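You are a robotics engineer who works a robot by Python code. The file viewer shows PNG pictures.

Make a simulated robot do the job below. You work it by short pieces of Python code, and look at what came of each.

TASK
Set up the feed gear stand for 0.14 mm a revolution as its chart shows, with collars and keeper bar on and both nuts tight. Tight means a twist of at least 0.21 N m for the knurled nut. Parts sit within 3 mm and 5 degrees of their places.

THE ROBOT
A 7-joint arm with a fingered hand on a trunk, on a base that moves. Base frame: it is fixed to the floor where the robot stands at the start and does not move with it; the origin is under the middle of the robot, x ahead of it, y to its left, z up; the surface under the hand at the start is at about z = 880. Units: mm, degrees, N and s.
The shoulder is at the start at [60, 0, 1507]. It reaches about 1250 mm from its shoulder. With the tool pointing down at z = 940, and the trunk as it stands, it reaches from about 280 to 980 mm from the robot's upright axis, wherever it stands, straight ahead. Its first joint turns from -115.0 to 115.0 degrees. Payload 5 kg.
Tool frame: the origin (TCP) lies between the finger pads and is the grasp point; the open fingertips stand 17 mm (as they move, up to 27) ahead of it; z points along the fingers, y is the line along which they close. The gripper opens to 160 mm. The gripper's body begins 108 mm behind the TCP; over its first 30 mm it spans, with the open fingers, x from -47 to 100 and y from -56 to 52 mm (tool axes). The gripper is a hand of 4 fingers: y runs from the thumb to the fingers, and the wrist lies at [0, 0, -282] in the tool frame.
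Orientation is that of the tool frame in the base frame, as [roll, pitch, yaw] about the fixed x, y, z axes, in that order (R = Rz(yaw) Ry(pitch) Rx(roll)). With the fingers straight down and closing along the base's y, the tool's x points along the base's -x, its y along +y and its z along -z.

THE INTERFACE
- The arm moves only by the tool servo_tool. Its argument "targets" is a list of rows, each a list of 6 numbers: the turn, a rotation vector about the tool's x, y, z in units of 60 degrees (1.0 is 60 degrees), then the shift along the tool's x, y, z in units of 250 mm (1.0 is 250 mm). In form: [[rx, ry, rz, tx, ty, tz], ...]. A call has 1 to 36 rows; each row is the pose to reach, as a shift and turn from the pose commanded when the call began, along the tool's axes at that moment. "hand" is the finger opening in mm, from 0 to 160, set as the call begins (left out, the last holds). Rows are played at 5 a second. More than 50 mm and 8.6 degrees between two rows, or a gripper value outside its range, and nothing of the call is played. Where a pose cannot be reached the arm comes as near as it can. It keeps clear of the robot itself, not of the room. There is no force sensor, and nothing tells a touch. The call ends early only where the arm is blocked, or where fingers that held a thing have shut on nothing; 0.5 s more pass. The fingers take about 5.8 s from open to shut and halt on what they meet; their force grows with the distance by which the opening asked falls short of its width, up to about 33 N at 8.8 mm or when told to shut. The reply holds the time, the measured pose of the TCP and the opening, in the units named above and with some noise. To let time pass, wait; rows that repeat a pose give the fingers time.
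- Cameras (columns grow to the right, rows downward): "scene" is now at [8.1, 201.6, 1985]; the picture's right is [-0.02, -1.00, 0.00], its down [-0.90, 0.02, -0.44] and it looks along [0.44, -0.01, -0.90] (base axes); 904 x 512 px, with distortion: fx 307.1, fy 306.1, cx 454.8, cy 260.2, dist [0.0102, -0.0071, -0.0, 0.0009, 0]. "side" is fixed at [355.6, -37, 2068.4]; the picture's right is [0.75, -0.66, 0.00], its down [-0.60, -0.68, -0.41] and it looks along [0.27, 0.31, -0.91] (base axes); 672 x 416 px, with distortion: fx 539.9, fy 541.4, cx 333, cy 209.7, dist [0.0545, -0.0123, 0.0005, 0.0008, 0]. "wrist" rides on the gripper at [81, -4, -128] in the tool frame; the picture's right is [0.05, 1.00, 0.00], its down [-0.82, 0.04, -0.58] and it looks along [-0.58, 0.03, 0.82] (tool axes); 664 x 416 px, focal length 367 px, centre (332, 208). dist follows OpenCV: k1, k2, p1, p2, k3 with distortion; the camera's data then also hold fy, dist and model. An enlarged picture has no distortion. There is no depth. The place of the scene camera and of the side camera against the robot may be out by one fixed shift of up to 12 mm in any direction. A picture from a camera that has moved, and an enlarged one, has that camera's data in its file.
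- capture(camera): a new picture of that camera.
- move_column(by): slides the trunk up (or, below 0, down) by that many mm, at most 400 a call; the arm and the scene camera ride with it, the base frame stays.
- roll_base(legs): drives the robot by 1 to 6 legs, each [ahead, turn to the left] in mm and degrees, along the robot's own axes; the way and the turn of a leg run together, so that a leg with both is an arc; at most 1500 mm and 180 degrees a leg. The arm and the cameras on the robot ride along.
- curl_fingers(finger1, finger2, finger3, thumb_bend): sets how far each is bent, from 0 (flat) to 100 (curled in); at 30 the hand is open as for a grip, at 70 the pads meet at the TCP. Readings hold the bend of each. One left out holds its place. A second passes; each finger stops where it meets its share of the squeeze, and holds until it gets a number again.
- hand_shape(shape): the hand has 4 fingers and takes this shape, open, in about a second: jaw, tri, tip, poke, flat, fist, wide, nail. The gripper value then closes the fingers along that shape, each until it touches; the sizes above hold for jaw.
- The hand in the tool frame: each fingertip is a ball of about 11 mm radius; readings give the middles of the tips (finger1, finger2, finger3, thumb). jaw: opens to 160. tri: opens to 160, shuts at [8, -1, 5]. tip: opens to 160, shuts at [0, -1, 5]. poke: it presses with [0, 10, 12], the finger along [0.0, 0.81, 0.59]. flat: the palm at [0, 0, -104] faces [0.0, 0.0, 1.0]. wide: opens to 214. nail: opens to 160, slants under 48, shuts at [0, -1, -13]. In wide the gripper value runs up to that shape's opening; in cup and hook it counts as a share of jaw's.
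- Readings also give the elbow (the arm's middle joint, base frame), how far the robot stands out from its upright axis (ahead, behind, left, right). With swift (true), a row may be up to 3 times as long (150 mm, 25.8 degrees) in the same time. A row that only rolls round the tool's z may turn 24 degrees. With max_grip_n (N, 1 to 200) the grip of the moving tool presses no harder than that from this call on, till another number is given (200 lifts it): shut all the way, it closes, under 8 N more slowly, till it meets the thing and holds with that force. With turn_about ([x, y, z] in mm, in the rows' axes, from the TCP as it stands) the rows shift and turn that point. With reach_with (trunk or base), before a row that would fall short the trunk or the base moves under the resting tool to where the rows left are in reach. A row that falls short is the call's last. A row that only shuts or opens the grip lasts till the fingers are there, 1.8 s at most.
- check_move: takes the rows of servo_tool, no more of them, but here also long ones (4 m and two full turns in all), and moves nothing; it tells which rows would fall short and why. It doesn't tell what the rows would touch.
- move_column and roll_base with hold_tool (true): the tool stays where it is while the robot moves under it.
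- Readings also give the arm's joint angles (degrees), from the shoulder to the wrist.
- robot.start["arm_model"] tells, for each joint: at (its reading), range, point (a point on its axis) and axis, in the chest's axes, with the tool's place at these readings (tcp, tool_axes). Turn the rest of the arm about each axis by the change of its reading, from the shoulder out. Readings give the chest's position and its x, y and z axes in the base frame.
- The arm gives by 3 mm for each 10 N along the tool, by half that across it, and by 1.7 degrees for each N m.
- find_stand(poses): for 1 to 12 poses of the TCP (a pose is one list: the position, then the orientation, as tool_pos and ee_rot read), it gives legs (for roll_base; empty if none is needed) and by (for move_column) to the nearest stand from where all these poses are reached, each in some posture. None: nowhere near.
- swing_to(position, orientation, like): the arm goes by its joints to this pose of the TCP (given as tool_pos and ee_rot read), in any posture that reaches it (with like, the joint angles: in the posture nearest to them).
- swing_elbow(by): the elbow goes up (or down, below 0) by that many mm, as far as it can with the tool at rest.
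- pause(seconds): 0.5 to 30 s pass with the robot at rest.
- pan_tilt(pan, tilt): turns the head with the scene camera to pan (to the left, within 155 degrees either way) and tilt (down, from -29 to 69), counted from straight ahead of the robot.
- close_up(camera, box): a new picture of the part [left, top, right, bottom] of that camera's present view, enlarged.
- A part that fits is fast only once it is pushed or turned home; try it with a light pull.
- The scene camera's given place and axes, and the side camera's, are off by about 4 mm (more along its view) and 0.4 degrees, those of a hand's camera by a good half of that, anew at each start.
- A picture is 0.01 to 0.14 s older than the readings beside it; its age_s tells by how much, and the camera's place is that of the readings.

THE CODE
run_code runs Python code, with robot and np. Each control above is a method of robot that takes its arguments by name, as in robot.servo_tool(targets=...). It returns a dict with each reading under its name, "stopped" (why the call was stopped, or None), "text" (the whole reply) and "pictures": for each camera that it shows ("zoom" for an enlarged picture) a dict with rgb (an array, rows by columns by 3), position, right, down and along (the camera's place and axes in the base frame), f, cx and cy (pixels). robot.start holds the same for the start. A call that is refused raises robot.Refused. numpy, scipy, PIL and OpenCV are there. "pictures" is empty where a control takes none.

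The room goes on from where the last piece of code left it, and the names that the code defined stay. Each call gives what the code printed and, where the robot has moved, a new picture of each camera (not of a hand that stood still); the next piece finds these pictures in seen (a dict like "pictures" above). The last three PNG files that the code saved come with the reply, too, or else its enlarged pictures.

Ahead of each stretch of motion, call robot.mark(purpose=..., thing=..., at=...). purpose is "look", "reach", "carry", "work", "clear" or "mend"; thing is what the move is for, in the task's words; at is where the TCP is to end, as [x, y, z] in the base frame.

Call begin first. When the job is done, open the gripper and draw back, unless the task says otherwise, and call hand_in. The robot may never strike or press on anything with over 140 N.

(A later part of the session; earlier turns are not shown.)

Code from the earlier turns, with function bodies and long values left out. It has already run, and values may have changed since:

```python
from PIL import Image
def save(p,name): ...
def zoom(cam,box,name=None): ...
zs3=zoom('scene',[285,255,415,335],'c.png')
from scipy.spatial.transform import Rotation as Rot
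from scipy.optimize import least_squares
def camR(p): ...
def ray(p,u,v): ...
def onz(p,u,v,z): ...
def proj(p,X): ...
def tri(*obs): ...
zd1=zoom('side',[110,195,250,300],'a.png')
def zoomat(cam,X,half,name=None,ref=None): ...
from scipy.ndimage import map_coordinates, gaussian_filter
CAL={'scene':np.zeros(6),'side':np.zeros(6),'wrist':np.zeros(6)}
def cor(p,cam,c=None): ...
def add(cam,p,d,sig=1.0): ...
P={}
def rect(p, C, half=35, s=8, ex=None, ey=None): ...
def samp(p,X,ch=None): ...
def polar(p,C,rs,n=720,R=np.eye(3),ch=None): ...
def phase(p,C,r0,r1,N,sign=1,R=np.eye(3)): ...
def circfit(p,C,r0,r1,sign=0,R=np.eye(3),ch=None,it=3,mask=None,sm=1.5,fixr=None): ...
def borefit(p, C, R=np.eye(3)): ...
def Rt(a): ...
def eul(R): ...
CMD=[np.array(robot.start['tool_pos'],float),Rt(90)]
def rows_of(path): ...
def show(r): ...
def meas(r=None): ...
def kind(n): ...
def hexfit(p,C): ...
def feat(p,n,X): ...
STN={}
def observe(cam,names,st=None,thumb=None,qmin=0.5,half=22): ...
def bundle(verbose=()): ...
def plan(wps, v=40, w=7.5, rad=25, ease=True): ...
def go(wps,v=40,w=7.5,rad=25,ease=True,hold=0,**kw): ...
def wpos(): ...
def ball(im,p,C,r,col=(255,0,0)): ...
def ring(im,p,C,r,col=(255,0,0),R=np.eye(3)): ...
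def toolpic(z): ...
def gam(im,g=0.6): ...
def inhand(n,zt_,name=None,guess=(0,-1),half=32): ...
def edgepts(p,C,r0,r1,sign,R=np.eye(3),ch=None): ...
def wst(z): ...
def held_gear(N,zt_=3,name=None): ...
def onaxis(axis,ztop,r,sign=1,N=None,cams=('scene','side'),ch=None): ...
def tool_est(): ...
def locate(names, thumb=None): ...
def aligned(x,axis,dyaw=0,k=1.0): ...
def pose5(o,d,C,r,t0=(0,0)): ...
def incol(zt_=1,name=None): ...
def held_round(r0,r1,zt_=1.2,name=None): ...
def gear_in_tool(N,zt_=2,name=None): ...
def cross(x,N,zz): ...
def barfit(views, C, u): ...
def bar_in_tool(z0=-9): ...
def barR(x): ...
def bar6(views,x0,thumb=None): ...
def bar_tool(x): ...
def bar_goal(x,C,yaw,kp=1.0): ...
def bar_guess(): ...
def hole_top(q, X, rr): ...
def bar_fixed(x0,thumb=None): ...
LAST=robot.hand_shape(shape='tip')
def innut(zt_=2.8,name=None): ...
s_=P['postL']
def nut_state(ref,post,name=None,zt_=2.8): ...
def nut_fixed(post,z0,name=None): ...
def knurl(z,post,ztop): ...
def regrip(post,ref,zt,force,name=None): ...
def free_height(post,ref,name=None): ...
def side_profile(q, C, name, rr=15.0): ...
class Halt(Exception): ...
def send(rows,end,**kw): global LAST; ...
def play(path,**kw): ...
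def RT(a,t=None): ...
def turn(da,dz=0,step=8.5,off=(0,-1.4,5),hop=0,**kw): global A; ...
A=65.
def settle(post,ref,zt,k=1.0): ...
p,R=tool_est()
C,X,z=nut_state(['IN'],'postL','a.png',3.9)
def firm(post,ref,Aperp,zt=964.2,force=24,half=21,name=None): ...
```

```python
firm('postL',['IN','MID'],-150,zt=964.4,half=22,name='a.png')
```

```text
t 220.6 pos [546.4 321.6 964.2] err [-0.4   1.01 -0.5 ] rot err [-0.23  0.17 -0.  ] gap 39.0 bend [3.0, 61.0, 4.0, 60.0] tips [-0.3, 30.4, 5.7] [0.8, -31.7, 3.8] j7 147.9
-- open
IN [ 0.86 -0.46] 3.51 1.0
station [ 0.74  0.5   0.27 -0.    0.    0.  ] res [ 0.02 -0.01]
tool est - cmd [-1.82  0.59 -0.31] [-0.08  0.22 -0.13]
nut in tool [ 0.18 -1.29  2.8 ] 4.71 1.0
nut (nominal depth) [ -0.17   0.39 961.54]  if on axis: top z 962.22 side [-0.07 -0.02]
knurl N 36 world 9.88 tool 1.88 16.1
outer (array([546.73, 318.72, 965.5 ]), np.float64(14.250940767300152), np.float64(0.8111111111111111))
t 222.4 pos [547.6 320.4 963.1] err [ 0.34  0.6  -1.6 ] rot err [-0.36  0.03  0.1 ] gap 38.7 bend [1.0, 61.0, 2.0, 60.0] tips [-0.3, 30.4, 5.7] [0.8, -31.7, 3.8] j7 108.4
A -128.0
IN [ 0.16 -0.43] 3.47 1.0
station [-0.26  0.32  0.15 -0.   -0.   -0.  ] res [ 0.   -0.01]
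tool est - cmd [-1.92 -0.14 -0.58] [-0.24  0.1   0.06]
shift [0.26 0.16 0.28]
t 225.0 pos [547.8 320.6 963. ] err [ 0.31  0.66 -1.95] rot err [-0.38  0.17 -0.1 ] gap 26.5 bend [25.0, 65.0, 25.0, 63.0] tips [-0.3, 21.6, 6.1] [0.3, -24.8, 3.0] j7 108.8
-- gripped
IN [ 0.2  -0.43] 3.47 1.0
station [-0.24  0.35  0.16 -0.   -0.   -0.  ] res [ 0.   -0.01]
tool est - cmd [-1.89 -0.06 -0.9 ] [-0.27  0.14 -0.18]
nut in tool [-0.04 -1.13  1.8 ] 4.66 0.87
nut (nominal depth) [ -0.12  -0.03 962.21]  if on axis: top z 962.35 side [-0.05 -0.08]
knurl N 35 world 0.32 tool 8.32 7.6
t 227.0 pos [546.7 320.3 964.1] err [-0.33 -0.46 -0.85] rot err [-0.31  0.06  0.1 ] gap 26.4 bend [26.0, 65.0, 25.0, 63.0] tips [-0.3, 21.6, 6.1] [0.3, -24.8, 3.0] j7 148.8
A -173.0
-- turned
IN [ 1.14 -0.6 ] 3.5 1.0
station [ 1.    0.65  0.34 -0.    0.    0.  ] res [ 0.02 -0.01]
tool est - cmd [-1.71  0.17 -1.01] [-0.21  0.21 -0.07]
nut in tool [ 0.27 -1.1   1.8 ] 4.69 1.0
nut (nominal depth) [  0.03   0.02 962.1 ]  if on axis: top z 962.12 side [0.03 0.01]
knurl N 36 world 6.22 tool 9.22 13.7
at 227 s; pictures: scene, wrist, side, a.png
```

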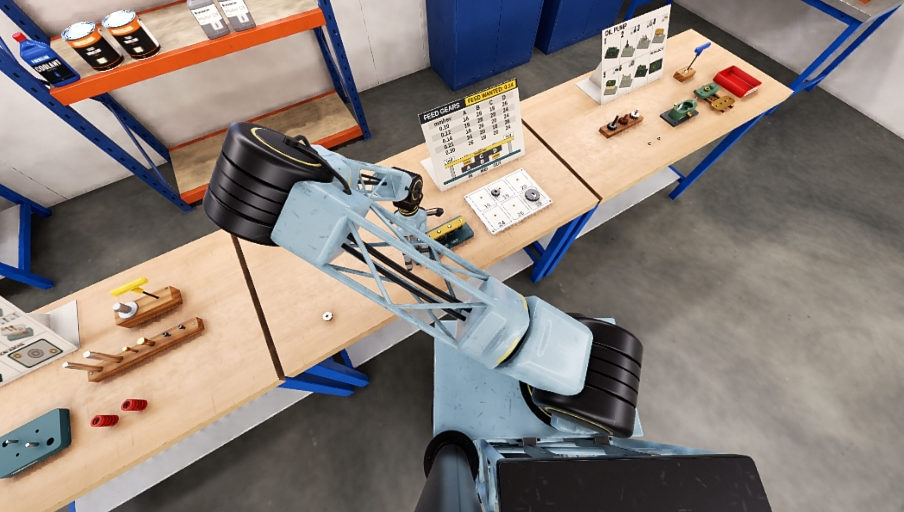

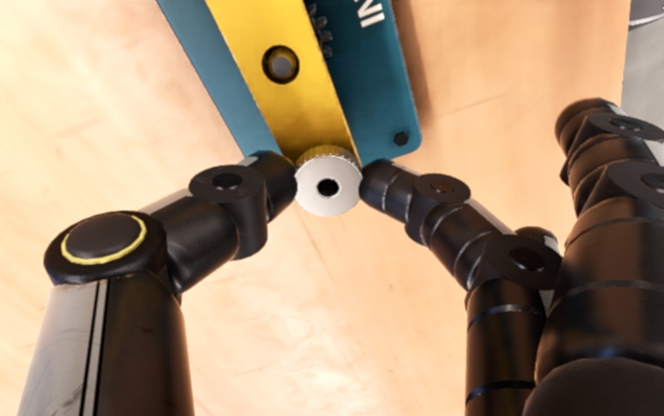

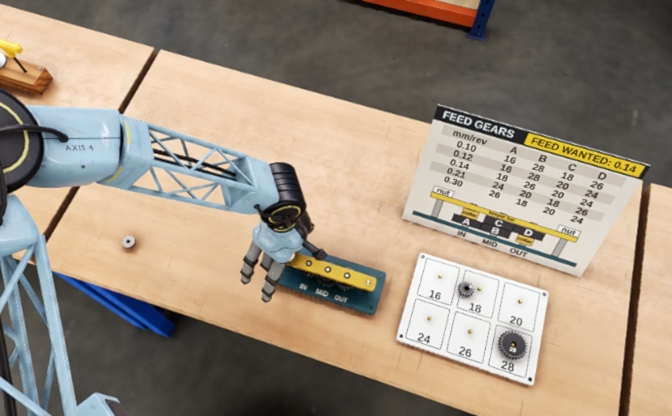

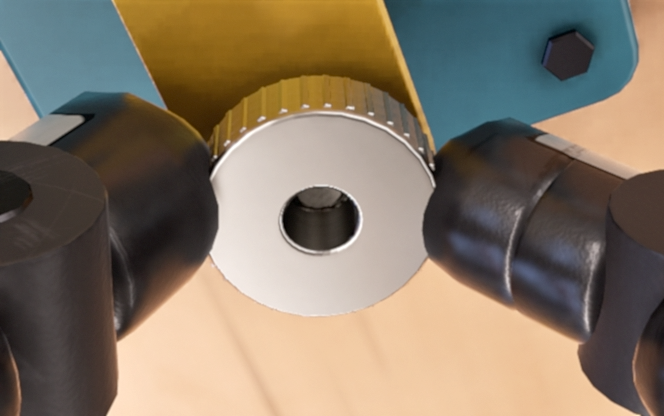

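```python
firm('postL',['IN','MID'],-150,zt=964.2,half=22,name='a.png')
```

```text
t 228.6 pos [546.1 320.7 966. ] err [-0.93 -0.06  1.05] rot err [-0.32  0.16  0.3 ] gap 37.9 bend [7.0, 61.0, 5.0, 60.0] tips [-0.3, 29.1, 5.7] [0.5, -31.6, 3.5] j7 148.8
-- open
IN [0.86 0.37] 3.55 1.0
station [ 0.87 -0.22  0.01  0.    0.    0.  ] res [0.02 0.01]
tool est - cmd [-1.73  0.38  1.4 ] [-0.29  0.08  0.06]
nut in tool [ 1.09 -1.04  2.8 ] 4.66 1.0
nut (nominal depth) [  0.01  -0.61 963.52]  if on axis: top z 962.54 side [-0.11 -0.02]
knurl N 36 world 6.34 tool 9.34 14.8
outer (array([546.62, 318.96, 965.5 ]), np.float64(14.315241154611789), np.float64(0.8222222222222222))
t 230.6 pos [546.3 320.8 964. ] err [-1.19  0.86 -0.95] rot err [-0.28 -0.03 -0.2 ] gap 37.8 bend [2.0, 61.0, 1.0, 61.0] tips [-0.3, 29.1, 5.7] [0.5, -31.6, 3.5] j7 108.5
A -128.0
IN [0.64 0.23] 3.5 1.0
station [ 0.51  0.36  0.07 -0.    0.    0.  ] res [0.01 0.01]
tool est - cmd [-2.21  0.21  0.48] [-0.19  0.16 -0.21]
shift [ 0.32 -0.33 -1.24]
t 231.8 pos [547.8 320.6 963.9] err [0.03 0.96 0.06] rot err [-0.22  0.04 -0.2 ] gap 26.0 bend [8.0, 65.0, 8.0, 63.0] tips [-0.1, 22.4, 5.6] [0.6, -24.9, 3.5] j7 108.5
-- gripped
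IN [0.23 0.1 ] 3.5 1.0
station [ 0.2   0.12  0.02 -0.    0.    0.  ] res [0.01 0.  ]
tool est - cmd [-1.66  0.88  0.63] [-0.07  0.03 -0.43]
nut in tool [ 0.07 -0.48  1.8 ] 4.66 0.87
nut (nominal depth) [  0.08   0.05 962.65]  if on axis: top z 962.58 side [0.05 0.07]
knurl N 36 world 6.5 tool 4.5 13.0
t 234.1 pos [547.7 320.3 963.7] err [ 0.39 -0.16 -0.14] rot err [-0.1  -0.01 -0.1 ] gap 25.5 bend [27.0, 65.0, 23.0, 64.0] tips [-0.1, 22.4, 5.6] [0.3, -24.3, 3.8] j7 148.4
A -173.0
-- turned
IN [ 2.01 -0.21] 3.54 1.0
station [ 1.91  0.41  0.29 -0.    0.01  0.  ] res [ 0.03 -0.01]
tool est - cmd [-1.22  0.09  0.42] [ 0.06 -0.04 -0.34]
nut in tool [-0.09 -0.26  1.8 ] 4.69 1.0
nut (nominal depth) [ -0.06  -0.09 962.46]  if on axis: top z 962.33 side [-0.08 -0.02]
knurl N 36 world 2.26 tool 5.26 8.9
at 234 s; pictures: scene, wrist, side, a.png
```

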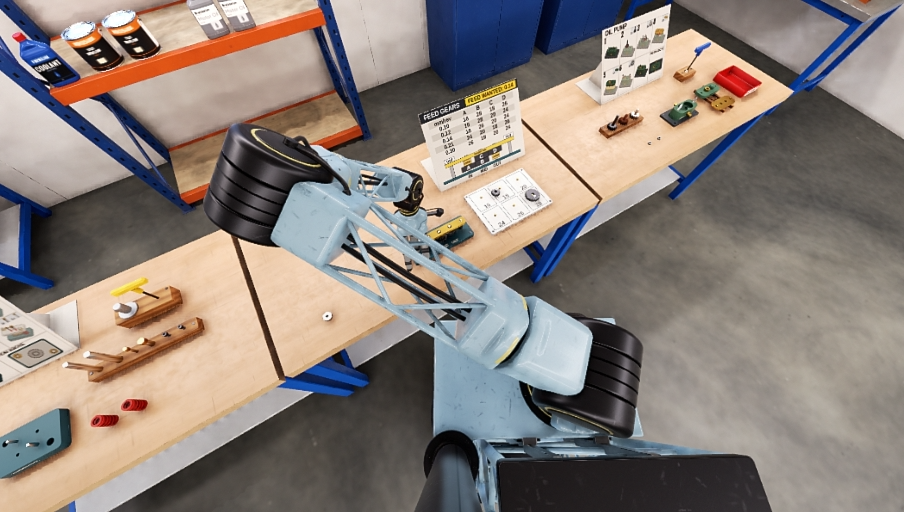

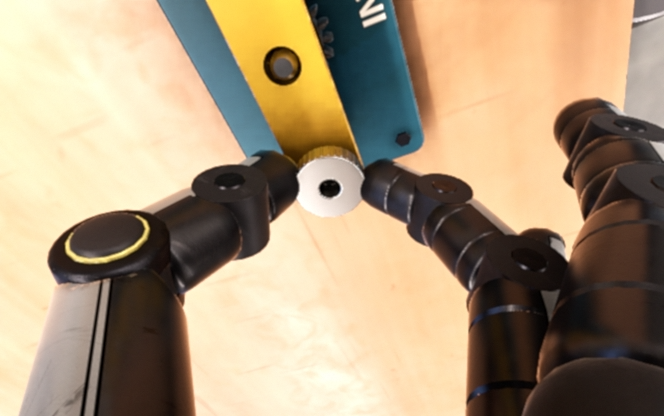

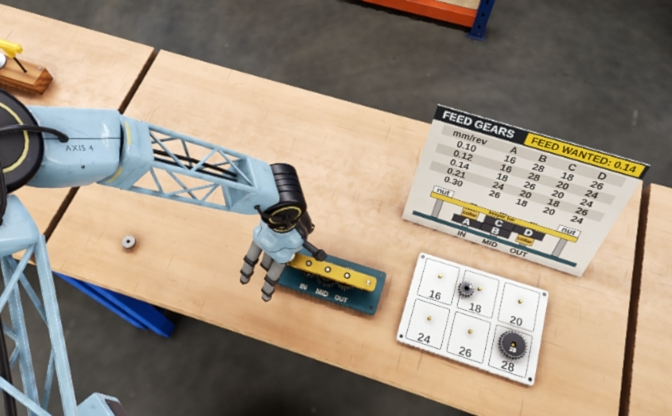

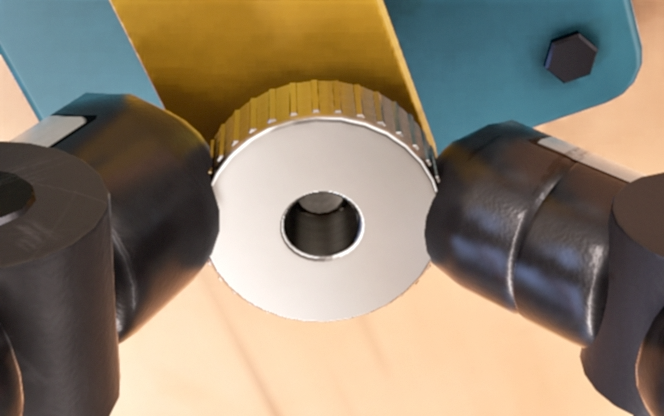

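```python
def rimfit(q,C):
    # knurl tops and silhouettes aside, use the edge of the flat top face, and the hole's outer chamfer
    return circfit(q,C,13,16,-1,ch=[0,0,1],sm=1),circfit(q,C,3.5,6.5,1,ch=[0,0,1],sm=1)
ims=[];ob=[[],[]]
for cam in ('scene','side'):
    z=zoomat(cam,P['nut1']-[0,0,5],24); q=cor(z,cam); oo=rimfit(q,P['nut1']); print(cam,oo)
    for i in (0,1): ob[i].append((q,*proj(q,oo[i][0])))
    im=rect(q,P['nut1'],24,11).copy(); ims.append(im)
print(tri(*ob[0]),tri(*ob[1]))
for n in ['IN','MID','postR','b3','g28']:
    o=feat(cor(zoomat('scene',P[n],22),'scene'),n,P[n]); print(n,o[0]-P[n],o[2])
# the same from the first pictures, against the bar's top
qs=cor(zs3,'scene',CAL['scene']+STN['scene@0']); qd=cor(zd1,'side')
for n in ['nut1','nut2']:
    for i in (0,1): print(n,tri(*[(q,*proj(q,rimfit(q,P[n])[i][0])) for q in (qs,qd)]))
for n in ['h1','h2','h5']: print(n,tri(*[(q,*proj(q,feat(q,n,P[n])[0])) for q in (qs,qd)]))
Image.fromarray(np.hstack(ims)).save('a.png')
```

```text
scene ((array([302.96, 612.67, 895.13]), np.float64(14.386702796876207), np.float64(0.7)), (array([302.94, 612.65, 895.13]), np.float64(4.817123180856244), np.float64(0.8055555555555556)))
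side ((array([302.99, 612.75, 895.13]), np.float64(14.592033076163597), np.float64(0.8611111111111112)), (array([302.98, 612.81, 895.13]), np.float64(4.6854284947482), np.float64(0.9388888888888889)))
(array([302.98, 612.71, 895.14]), array([0.04, 0.04])) (array([302.96, 612.71, 895.17]), array([0.08, 0.08]))
IN [-0.11 -0.04  0.  ] 0.4611111111111111
MID [-0.1  -0.14  0.  ] 0.9444444444444444
postR [-0.12 -0.16  0.  ] 0.9777777777777777
b3 [ 0.04 -0.17  0.  ] 0.8666666666666667
g28 [-0.01 -0.14  0.  ] 0.7277777777777777
nut1 (array([302.97, 612.63, 895.73]), array([0.05, 0.05]))
nut1 (array([302.97, 612.68, 895.71]), array([0.17, 0.17]))
nut2 (array([401.59, 390.29, 895.53]), array([0.04, 0.04]))
nut2 (array([401.7 , 390.28, 895.43]), array([0.02, 0.02]))
h1 (array([375.96, 625.21, 890.94]), array([0.16, 0.16]))
h2 (array([413.78, 595.72, 890.84]), array([0.13, 0.13]))
h5 (array([521.01, 512.12, 890.72]), array([0.08, 0.08]))
at 234 s; pictures: a.png
```

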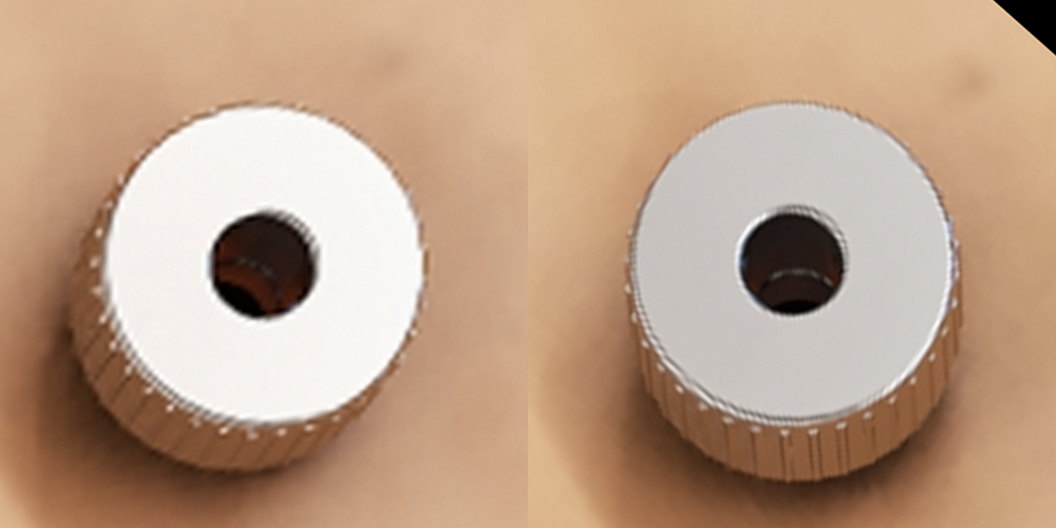

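```python
firm('postL',['IN','MID'],-150,zt=964.2,half=22,name='a.png')
```

```text
t 235.6 pos [546.6 322.  962.5] err [-0.71  1.54 -1.34] rot err [-0.2  -0.02 -0.1 ] gap 39.2 bend [3.0, 61.0, 3.0, 60.0] tips [-0.5, 29.9, 5.1] [-0.8, -32.3, 3.9] j7 148.3
-- open
IN [1.06 1.07] 3.55 1.0
station [ 1.14 -0.83 -0.15  0.    0.    0.  ] res [0.02 0.02]
tool est - cmd [-2.29  0.27  0.6 ] [ 0.02 -0.01 -0.29]
nut in tool [-0.36 -1.26  2.8 ] 4.73 1.0
nut (nominal depth) [ -0.2    0.46 961.59]  if on axis: top z 962.37 side [-0.11 -0.02]
knurl N 36 world 2.07 tool 5.07 10.0
outer (array([546.63, 318.77, 965.5 ]), np.float64(14.276640667902745), np.float64(0.8388888888888889))
t 238.2 pos [546.9 318.7 962.2] err [-0.87 -0.94 -1.64] rot err [-0.06 -0.08 -0.1 ] gap 39.2 bend [2.0, 61.0, 2.0, 60.0] tips [-0.5, 29.9, 5.1] [-0.8, -32.3, 3.9] j7 107.3
A -128.0
IN [-0.79  0.02] 3.5 1.0
station [-0.39 -0.59 -0.15  0.   -0.   -0.  ] res [-0.02  0.  ]
tool est - cmd [-1.78 -1.49 -0.86] [-0.08  0.04 -0.07]
shift [-0.41  1.65  1.22]
t 240.2 pos [546.7 320.8 962.5] err [-0.71 -0.33 -2.44] rot err [-0.06 -0.08 -0.1 ] gap 26.7 bend [24.0, 65.0, 24.0, 63.0] tips [-0.4, 22.4, 5.1] [-0.1, -24.8, 2.9] j7 107.7
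-- gripped
IN [-0.44  0.58] 3.5 1.0
station [ 0.23 -0.6  -0.24  0.    0.    0.  ] res [-0.01  0.01]
tool est - cmd [-1.87 -0.38 -0.95] [-0.08 -0.03 -0.2 ]
nut in tool [ 0.43 -0.62  1.8 ] 4.68 0.88
nut (nominal depth) [ -0.13   0.16 962.16]  if on axis: top z 962.47 side [0.03 0.05]
knurl N 35 world 1.92 tool 9.92 11.8
t 242.9 pos [546.7 321.3 962.7] err [-0.25 -0.65 -2.24] rot err [-0.24  0.27  0.1 ] gap 26.6 bend [27.0, 65.0, 26.0, 63.0] tips [-0.4, 22.4, 5.1] [-0.1, -24.8, 2.9] j7 148.5
A -173.0
-- turned
IN [ 0.33 -0.44] 3.51 1.0
station [ 0.25  0.41  0.19 -0.    0.    0.  ] res [ 0.01 -0.01]
tool est - cmd [-1.27 -0.32 -1.16] [-0.08  0.19  0.06]
nut in tool [ 0.96 -0.6   1.8 ] 4.68 1.0
nut (nominal depth) [ -0.02  -0.03 961.95]  if on axis: top z 961.91 side [-0.03 -0.01]
knurl N 36 world 7.74 tool 0.74 11.1
at 243 s; pictures: scene, wrist, side, a.png
```

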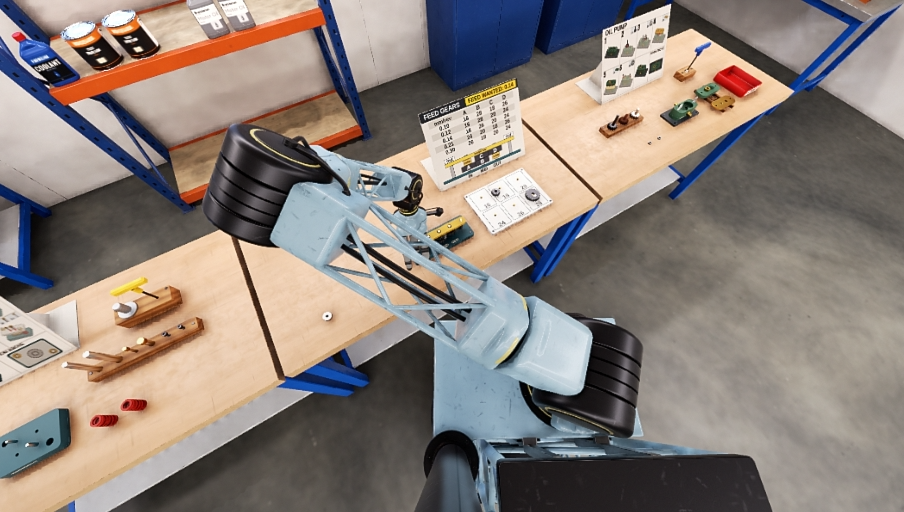

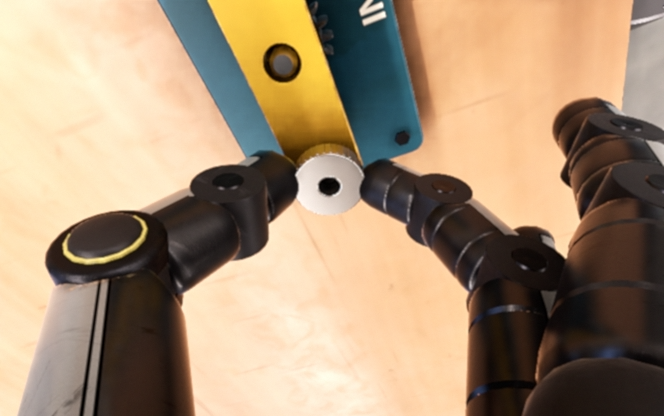

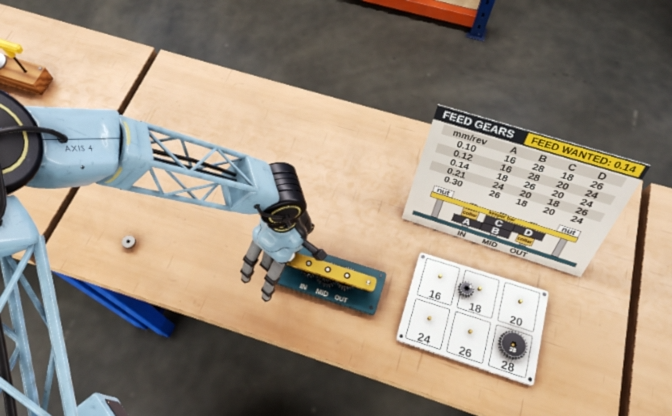

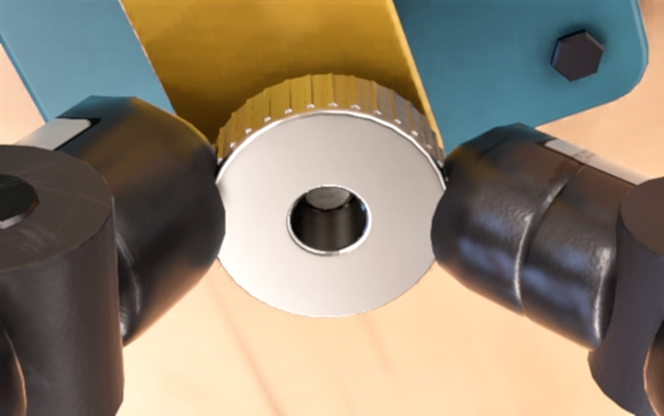

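```python
def nut_exact(post,tip,bolt,name=None):
    zt_=zoomat('wrist',P[tip],20); zb_=zoomat('wrist',P[bolt],20); zn=zoomat('wrist',[P[post][0],P[post][1],960],26)
    qt,qb,qn=wst(zt_),wst(zb_),wst(zn)
    ut=proj(qt,circfit(qt,P[tip],3.0,4.0,0,ch=[1,0,-1],sm=1)[0]); ub_=proj(qb,hexfit(qb,P[bolt])[0])
    C0=np.array([P[post][0],P[post][1],962.]); Cn_,rn,_=circfit(qn,C0,13,16,-1,ch=[0,0,1]); un=proj(qn,circfit(qn,Cn_,3.8,5.6,1)[0])
    def f(x):
        c=CAL['wrist']+np.append(x[:3],[0,0,0]); r=[]
        for z,uv,X,s in ((zt_,ut,P[tip],.03),(zb_,ub_,P[bolt],.1),(zn,un,np.append(C0[:2],x[3]),.05)):
            o,d=ray(cor(z,'wrist',c),*uv); r.append(np.cross(X-o,d)/s)
        return np.concatenate(r+[x[:3]/1.5])
    s=least_squares(f,[0,0,0,962]); print('exact',s.x,np.abs(s.fun).max().round(1))
    zs=zoomat('side',C0,24); return cor(zs,'side')
qa=nut_exact('postL','IN','b4')
firm('postL',['IN','MID'],-150,zt=964.2,half=22,name='a.png')
qb_=nut_exact('postL','IN','b4')
Image.fromarray(np.hstack([rect(q,[s_[0],s_[1],962],22,12) for q in (qa,qb_)])).save('b.png')
```

```text
exact [  0.33   0.68  -0.44 962.36] 1.8
t 245.1 pos [546.8 322.3 964. ] err [-0.15  0.35 -0.94] rot err [-0.24  0.27  0.1 ] gap 37.4 bend [1.0, 60.0, 2.0, 60.0] tips [-0.2, 29.9, 6.8] [0.1, -32.3, 3.3] j7 148.7
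-- open
IN [0.3 0. ] 3.5 1.0
station [ 0.28  0.03  0.05 -0.    0.    0.  ] res [ 0.01 -0.  ]
tool est - cmd [-1.22  0.45 -1.24] [-0.23  0.29  0.09]
nut in tool [ 1.44 -0.56  2.8 ] 4.69 1.0
nut (nominal depth) [  0.     0.25 960.89]  if on axis: top z 961.28 side [0.06 0.01]
knurl N 35 world 7.73 tool 0.73 12.7
outer (array([546.98, 318.23, 965.5 ]), np.float64(14.110855123808161), np.float64(0.8722222222222222))
t 246.9 pos [547.7 321.8 963.2] err [ 0.29  0.67 -1.74] rot err [-0.08  0.06 -0.2 ] gap 37.4 bend [1.0, 60.0, 2.0, 60.0] tips [-0.2, 29.9, 6.8] [0.1, -32.3, 3.3] j7 108.1
A -128.0
IN [-0.31 -0.34] 3.5 1.0
station [-0.42 -0.07  0.03  0.   -0.   -0.  ] res [-0.01 -0.01]
tool est - cmd [-1.42 -0.08 -0.17] [-0.08  0.06 -0.29]
shift [-0.4  -1.24 -0.57]
t 248.3 pos [547.8 319.6 963.1] err [ 0.75 -0.41 -1.33] rot err [-0.08  0.06 -0.1 ] gap 25.0 bend [12.0, 65.0, 13.0, 63.0] tips [0.1, 21.1, 6.5] [0.5, -25.2, 4.4] j7 107.9
-- gripped
IN [-0.06  0.58] 3.46 1.0
station [ 0.42 -0.32 -0.17  0.    0.    0.  ] res [-0.    0.01]
tool est - cmd [-1.55 -0.02 -1.49] [-0.17  0.06 -0.32]
nut in tool [-0.18 -1.16  1.8 ] 4.68 0.84
nut (nominal depth) [ -0.31   0.2  961.09]  if on axis: top z 961.67 side [-0. -0.]
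knurl N 35 world 8.39 tool 6.39 9.5
t 250.6 pos [545.8 320.5 963.2] err [-0.79 -0.33 -1.23] rot err [-0.22  0.17 -0.2 ] gap 24.9 bend [26.0, 65.0, 27.0, 63.0] tips [0.1, 21.1, 6.5] [0.5, -25.2, 4.4] j7 148.9
A -173.0
-- turned
IN [ 0.34 -0.27] 3.5 1.0
station [ 0.29  0.26  0.14 -0.    0.    0.  ] res [ 0.01 -0.01]
tool est - cmd [-1.28  0.45 -2.35] [-0.35  0.23 -0.26]
nut in tool [ 0.1  -1.12  1.8 ] 4.7 1.0
nut (nominal depth) [  0.01   0.53 960.23]  if on axis: top z 961.05 side [0.12 0.03]
knurl N 36 world 3.94 tool 6.94 16.2
exact [  0.56   1.07  -1.88 962.36] 1.4
at 251 s; pictures: scene, wrist, side, a.png, b.png
```

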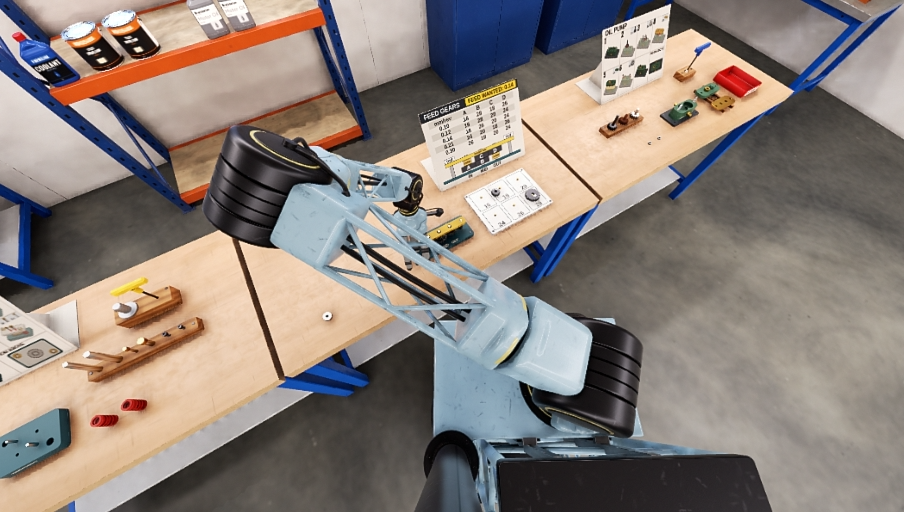

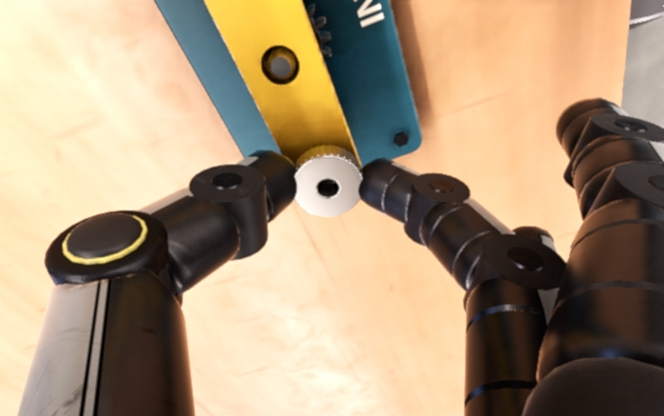

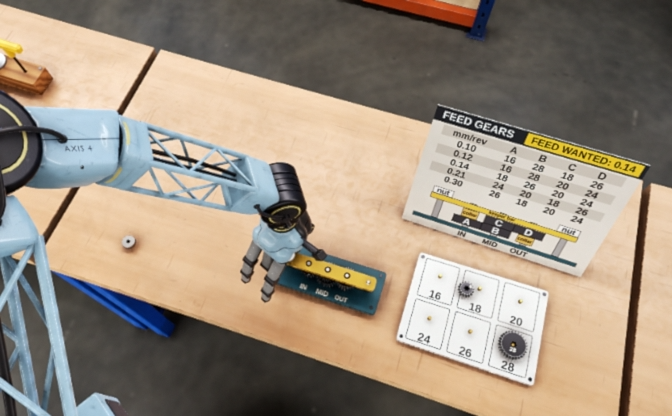

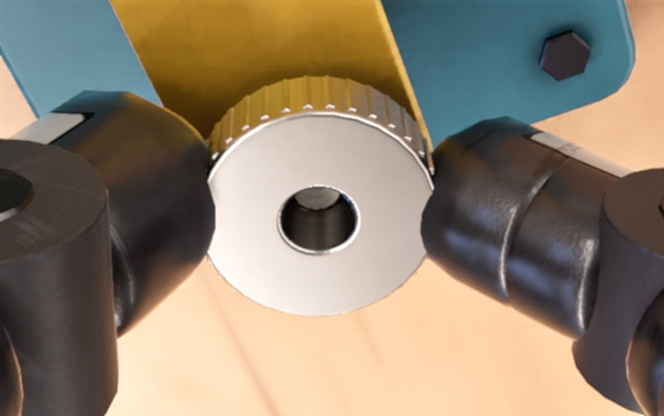

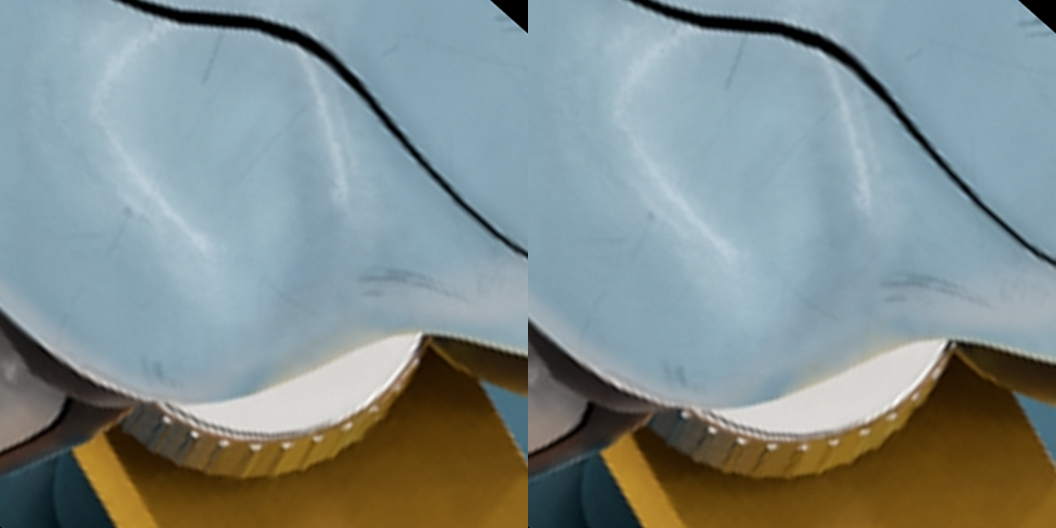

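```python
def rimprof(q,C,a0=265,a1=325):
    rs=np.arange(13,19,.02); t,I=polar(q,C,rs,1440,ch=[0,0,1]); k=(np.degrees(t)>=a0)&(np.degrees(t)<a1); v=I[k].mean(0); v=v/v[:15].mean()
    return np.array([np.interp(-l,-np.minimum.accumulate(v),rs) for l in (.95,.9,.8,.7,.6,.5)])
C0=np.array([s_[0],s_[1],962.])
with np.printoptions(precision=3):
    print(rimprof(qa,C0)); print(rimprof(qb_,C0))
    q=cor(zoomat('side',P['nut1'],24),'side'); print(rimprof(q,np.array([302.98,612.75,895.13]),297,357))
z=zoomat('wrist',C0-[0,0,3],11); Image.fromarray(gam(z['rgb'],.5)).resize((1328,832),Image.BICUBIC).save('a.png')
```

```text
[13.999 14.156 14.411 14.51  14.586 14.656]
[14.055 14.229 14.434 14.533 14.608 14.682]
[14.48  14.51  14.564 14.617 14.676 14.749]
at 251 s; pictures: a.png
```

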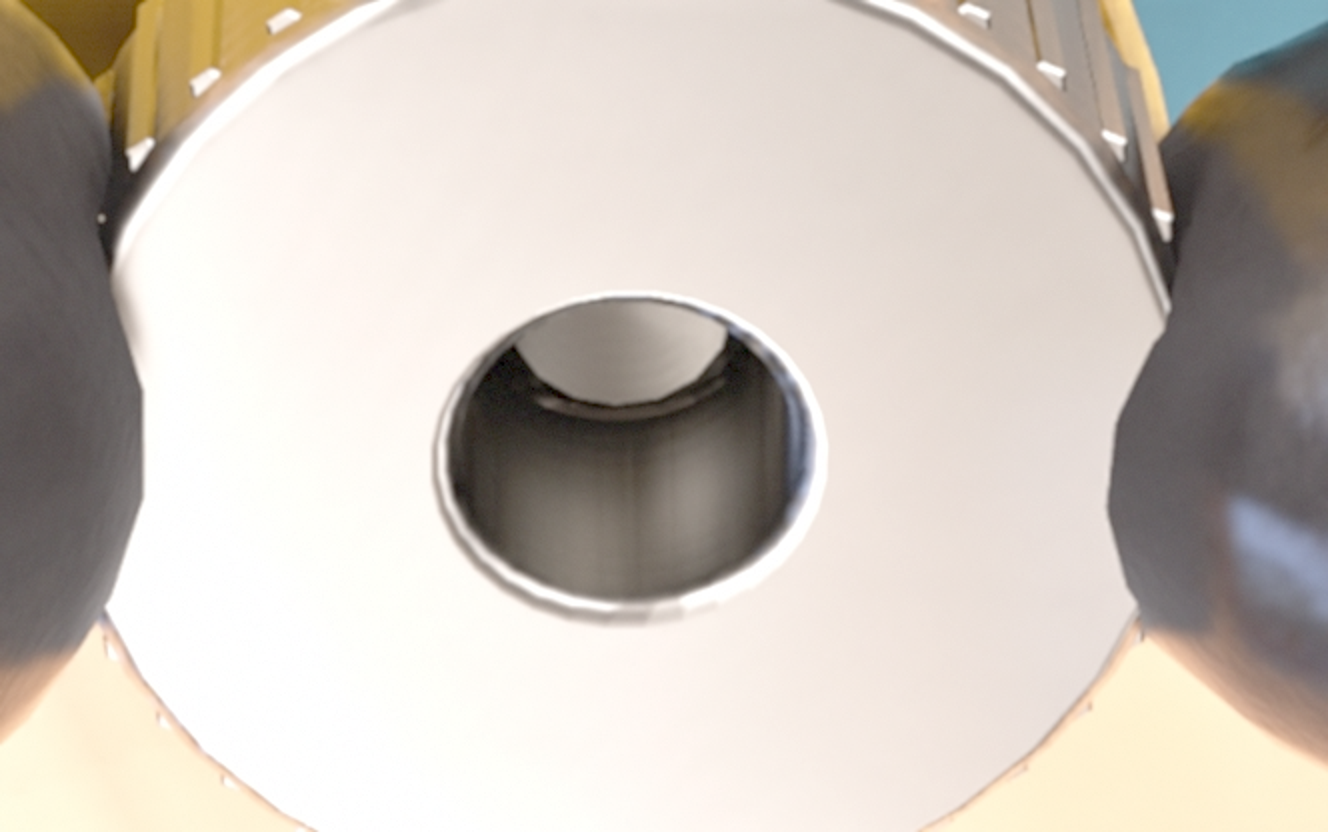

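```python
import io,contextlib
def knurl(z,post,ztop):
    q=wst(z); C=np.array([P[post][0],P[post][1],ztop]); C=circfit(q,C,3.6,5.8,1)[0]
    a0=np.radians(A+90); t=a0+np.radians(np.arange(-40,40,.2)); X=C+np.array([0,0,-1.0])+np.linspace(14.7,15.4,6)[None,:,None]*np.stack([np.cos(t),np.sin(t),0*t],1)[:,None]
    v=samp(q,X).max(1); v=(v-gaussian_filter(v,30))*np.hanning(len(v)); c=(v*np.exp(36j*t)).mean(); ph=np.degrees(np.angle(c))/36
    return ph%10,abs(c)
def state(post,ref,tag,name=None,zt_=1.8):
    with contextlib.redirect_stdout(io.StringIO()):
        C,X,z=nut_state(ref,post,name,zt_); ph,amp=knurl(z,post,X[2]); p,R=tool_est()
    ye=np.degrees(Rot.from_matrix(R@CMD[1].T).as_rotvec())[2]
    print('==',tag,'A',A,'top',round(X[2],2),'knurl world',round(ph,2),'tool',round((ph-A)%10,2),'amp',round(amp),'yaw err',round(ye,2),'tcp z',round(p[2],1),'gap',LAST['finger_gap'])
    return dict(ph=ph,tool=(ph-A)%10,ye=ye,z=X[2],p=p)
def firm(post,ref,Aperp,zt=964.2,force=24,half=22,name=None):
    play([tuple(CMD)],hand=38); state(post,ref,'open')
    turn(Aperp+half-A)
    with contextlib.redirect_stdout(io.StringIO()): tg=settle(post,ref,zt,.7)
    if abs(tg[2]-CMD[0][2])>1.2: play([((tg+CMD[0])/2,CMD[1]),(tg,CMD[1])])
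    play([(tg,CMD[1])]*4,hand=0,max_grip_n=force); a=state(post,ref,'gripped')
    turn(-2*half-1,step=6); b=state(post,ref,'turned',name)
    lag=(b['tool']-a['tool']+2)%10-2; print('LAG',round(lag,2),'twist',round(b['ye']-a['ye'],2)); return lag,b['ye']-a['ye']
for i in range(3):
    lag,tw=firm('postL',['IN'],-150,name='a.png')
    if not(-.3<lag<2) or tw>.4: break
qc=nut_exact('postL','IN','b4')
with np.printoptions(precision=3): print(rimprof(qc,C0))
```

```text
t 252.1 pos [546.3 321.3 963.5] err [-0.29  0.47 -0.93] rot err [-0.12  0.19 -0.2 ] gap 38.8 bend [3.0, 60.0, 3.0, 60.0] tips [-0.2, 29.8, 5.9] [-0.1, -31.7, 4.3] j7 149.0
== open A -173.0 top 961.56 knurl world 4.0 tool 7.0 amp 16 yaw err -0.3 tcp z 963.8 gap 38.8
t 254.0 pos [547.7 320.6 963.6] err [ 0.65  0.59 -0.83] rot err [-0.1  0.2  0.1] gap 39.1 bend [2.0, 60.0, 1.0, 60.0] tips [-0.2, 29.8, 5.9] [-0.1, -31.7, 4.3] j7 107.6
A -128.0
t 255.9 pos [545.6 321.1 963.1] err [-1.2   0.88 -1.34] rot err [-0.1  0.2  0. ] gap 26.7 bend [20.0, 65.0, 21.0, 63.0] tips [0.2, 20.4, 6.5] [0.6, -25.1, 2.4] j7 107.7
== gripped A -128.0 top 962.39 knurl world 4.38 tool 2.38 amp 10 yaw err 0.03 tcp z 964.0 gap 26.7
t 258.0 pos [545.4 321.5 963.3] err [-0.94  0.46 -1.14] rot err [-0.31  0.06  0.5 ] gap 26.7 bend [27.0, 65.0, 26.0, 63.0] tips [0.2, 20.4, 6.5] [0.6, -25.1, 2.4] j7 148.3
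A -173.0
== turned A -173.0 top 962.3 knurl world 3.58 tool 6.58 amp 9 yaw err 0.44 tcp z 964.5 gap 26.7
LAG 4.2 twist 0.41
exact [  0.55   0.3    0.91 961.96] 2.2
[14.071 14.242 14.442 14.547 14.628 14.709]
at 258 s; pictures: scene, wrist, side, a.png
```

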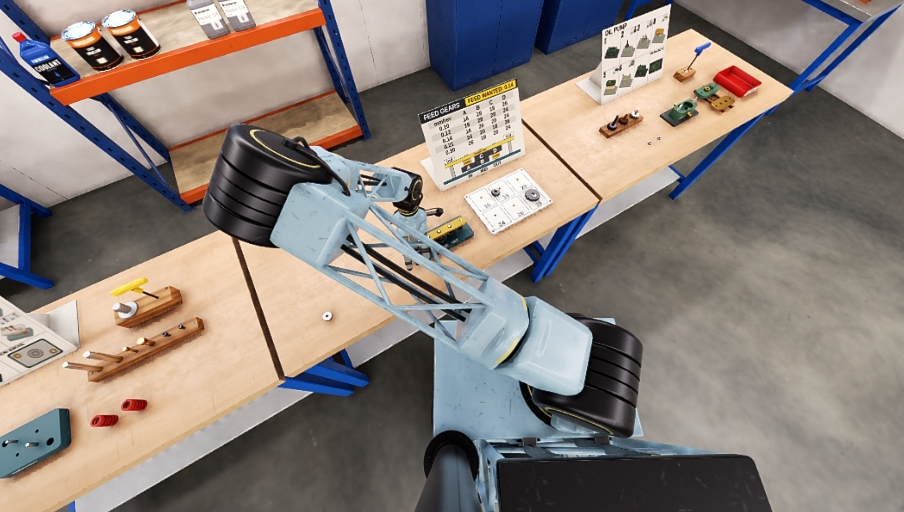

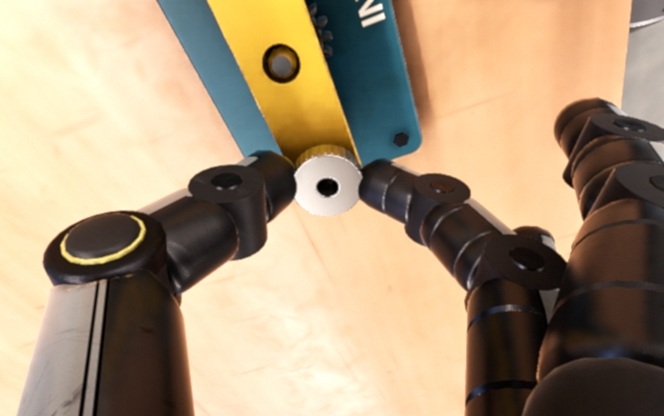

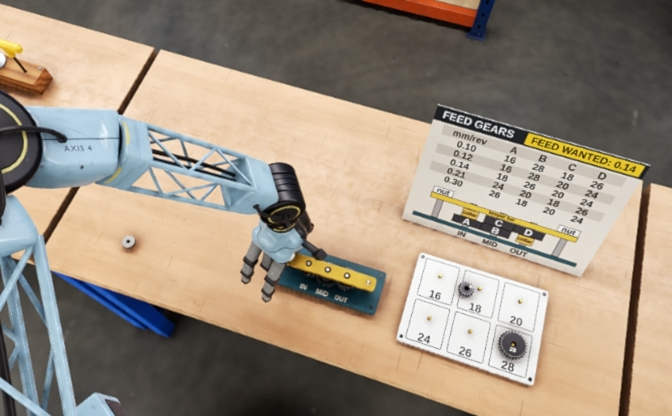

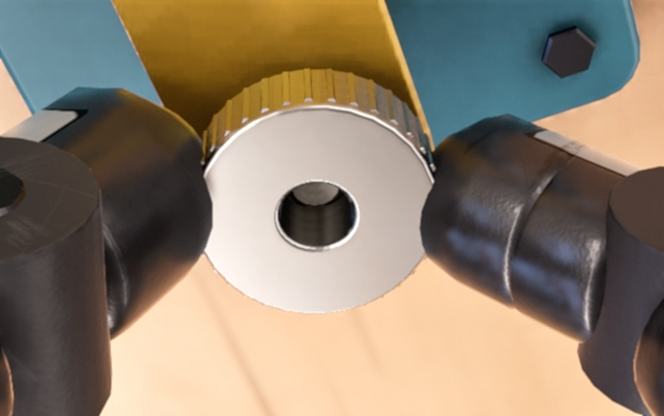

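```python
play([tuple(CMD)],hand=38); state('postL',['IN'],'open')
turn(35)
with contextlib.redirect_stdout(io.StringIO()): tg=settle('postL',['IN'],963.6,.7)
play([(tg,CMD[1])]*4,hand=0,max_grip_n=28); state('postL',['IN'],'gripped')
turn(-14,step=4); state('postL',['IN'],'turned','a.png');
```

```text
t 259.6 pos [546.2 321.4 964.2] err [-0.14  0.36 -0.24] rot err [-0.31  0.06  0.2 ] gap 39.1 bend [8.0, 61.0, 5.0, 60.0] tips [0.1, 28.6, 6.5] [0.3, -32.4, 4.7] j7 148.6
== open A -173.0 top 961.79 knurl world 4.25 tool 7.25 amp 9 yaw err 0.18 tcp z 964.2 gap 39.1
t 261.2 pos [546.1 320.1 963. ] err [-0.54 -0.27 -1.44] rot err [-0.  0.  0.] gap 39.4 bend [2.0, 61.0, 1.0, 60.0] tips [0.1, 28.6, 6.5] [0.3, -32.4, 4.7] j7 116.4
A -138.0
t 263.3 pos [546.7 320.4 962.5] err [-0.22  0.27 -1.79] rot err [-0.   0.   0.1] gap 27.4 bend [24.0, 65.0, 22.0, 63.0] tips [0.8, 20.4, 5.0] [0.4, -25.6, 3.1] j7 116.3
== gripped A -138.0 top 961.57 knurl world 4.2 tool 2.2 amp 13 yaw err -0.03 tcp z 962.5 gap 27.4
t 264.7 pos [546.6 320.7 962.8] err [-0.15  0.32 -1.49] rot err [-0.19  0.35  0.4 ] gap 26.7 bend [26.0, 65.0, 27.0, 63.0] tips [0.8, 20.4, 5.0] [0.4, -24.3, 2.5] j7 129.0
A -152.0
== turned A -152.0 top 962.17 knurl world 0.58 tool 2.58 amp 12 yaw err 0.36 tcp z 964.0 gap 26.7
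at 265 s; pictures: scene, wrist, side, a.png
```

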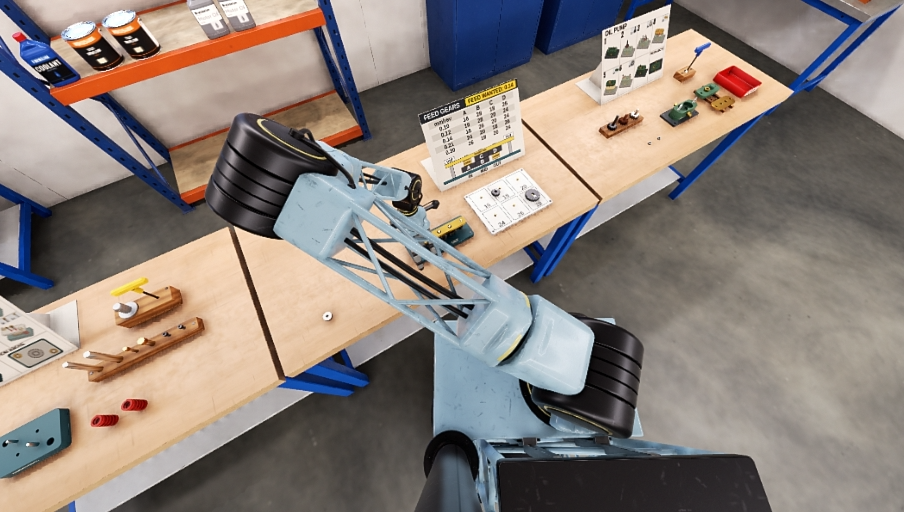

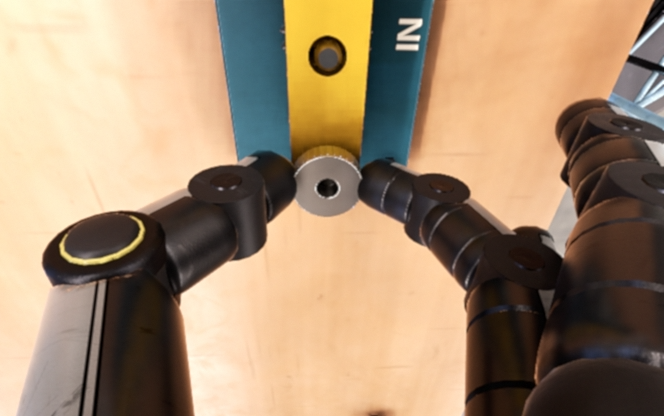

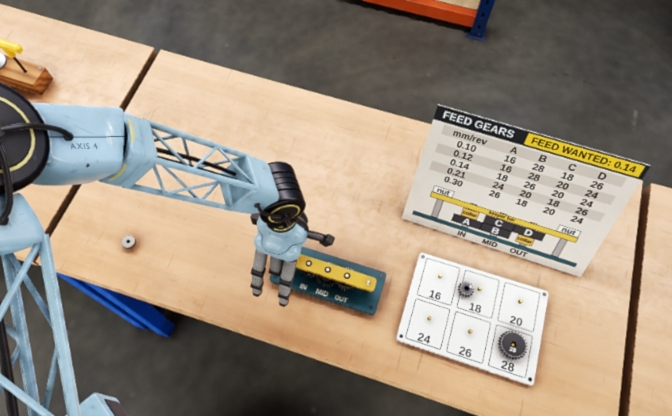

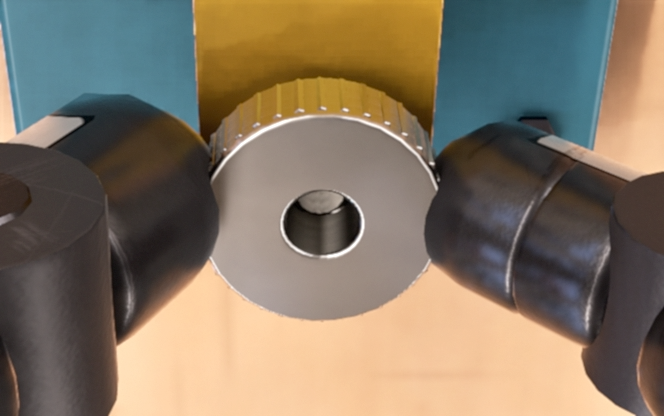

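```python
play([tuple(CMD)]*2,hand=0,max_grip_n=200); state('postL',['IN'],'full squeeze')
turn(-13,step=4); state('postL',['IN'],'turned','a.png');
```

```text
t 265.1 pos [546.7 320.6 962.7] err [-0.05  0.22 -1.59] rot err [-0.19  0.35  0.5 ] gap 26.6 bend [27.0, 65.0, 27.0, 63.0] tips [0.8, 20.4, 5.0] [0.4, -24.3, 2.5] j7 129.0
== full squeeze A -152.0 top 962.12 knurl world 0.75 tool 2.75 amp 12 yaw err 0.43 tcp z 963.9 gap 26.6
t 266.4 pos [548.1 318.2 962.6] err [ 1.45 -2.43 -1.69] rot err [ 0.03 -0.1   0.1 ] gap 26.4 bend [27.0, 65.0, 27.0, 63.0] tips [0.8, 20.4, 5.0] [0.4, -24.3, 2.5] j7 140.5
A -165.0
== turned A -165.0 top 961.8 knurl world 8.49 tool 3.49 amp 12 yaw err -0.0 tcp z 963.4 gap 26.4
at 266 s; pictures: scene, wrist, side, a.png
```

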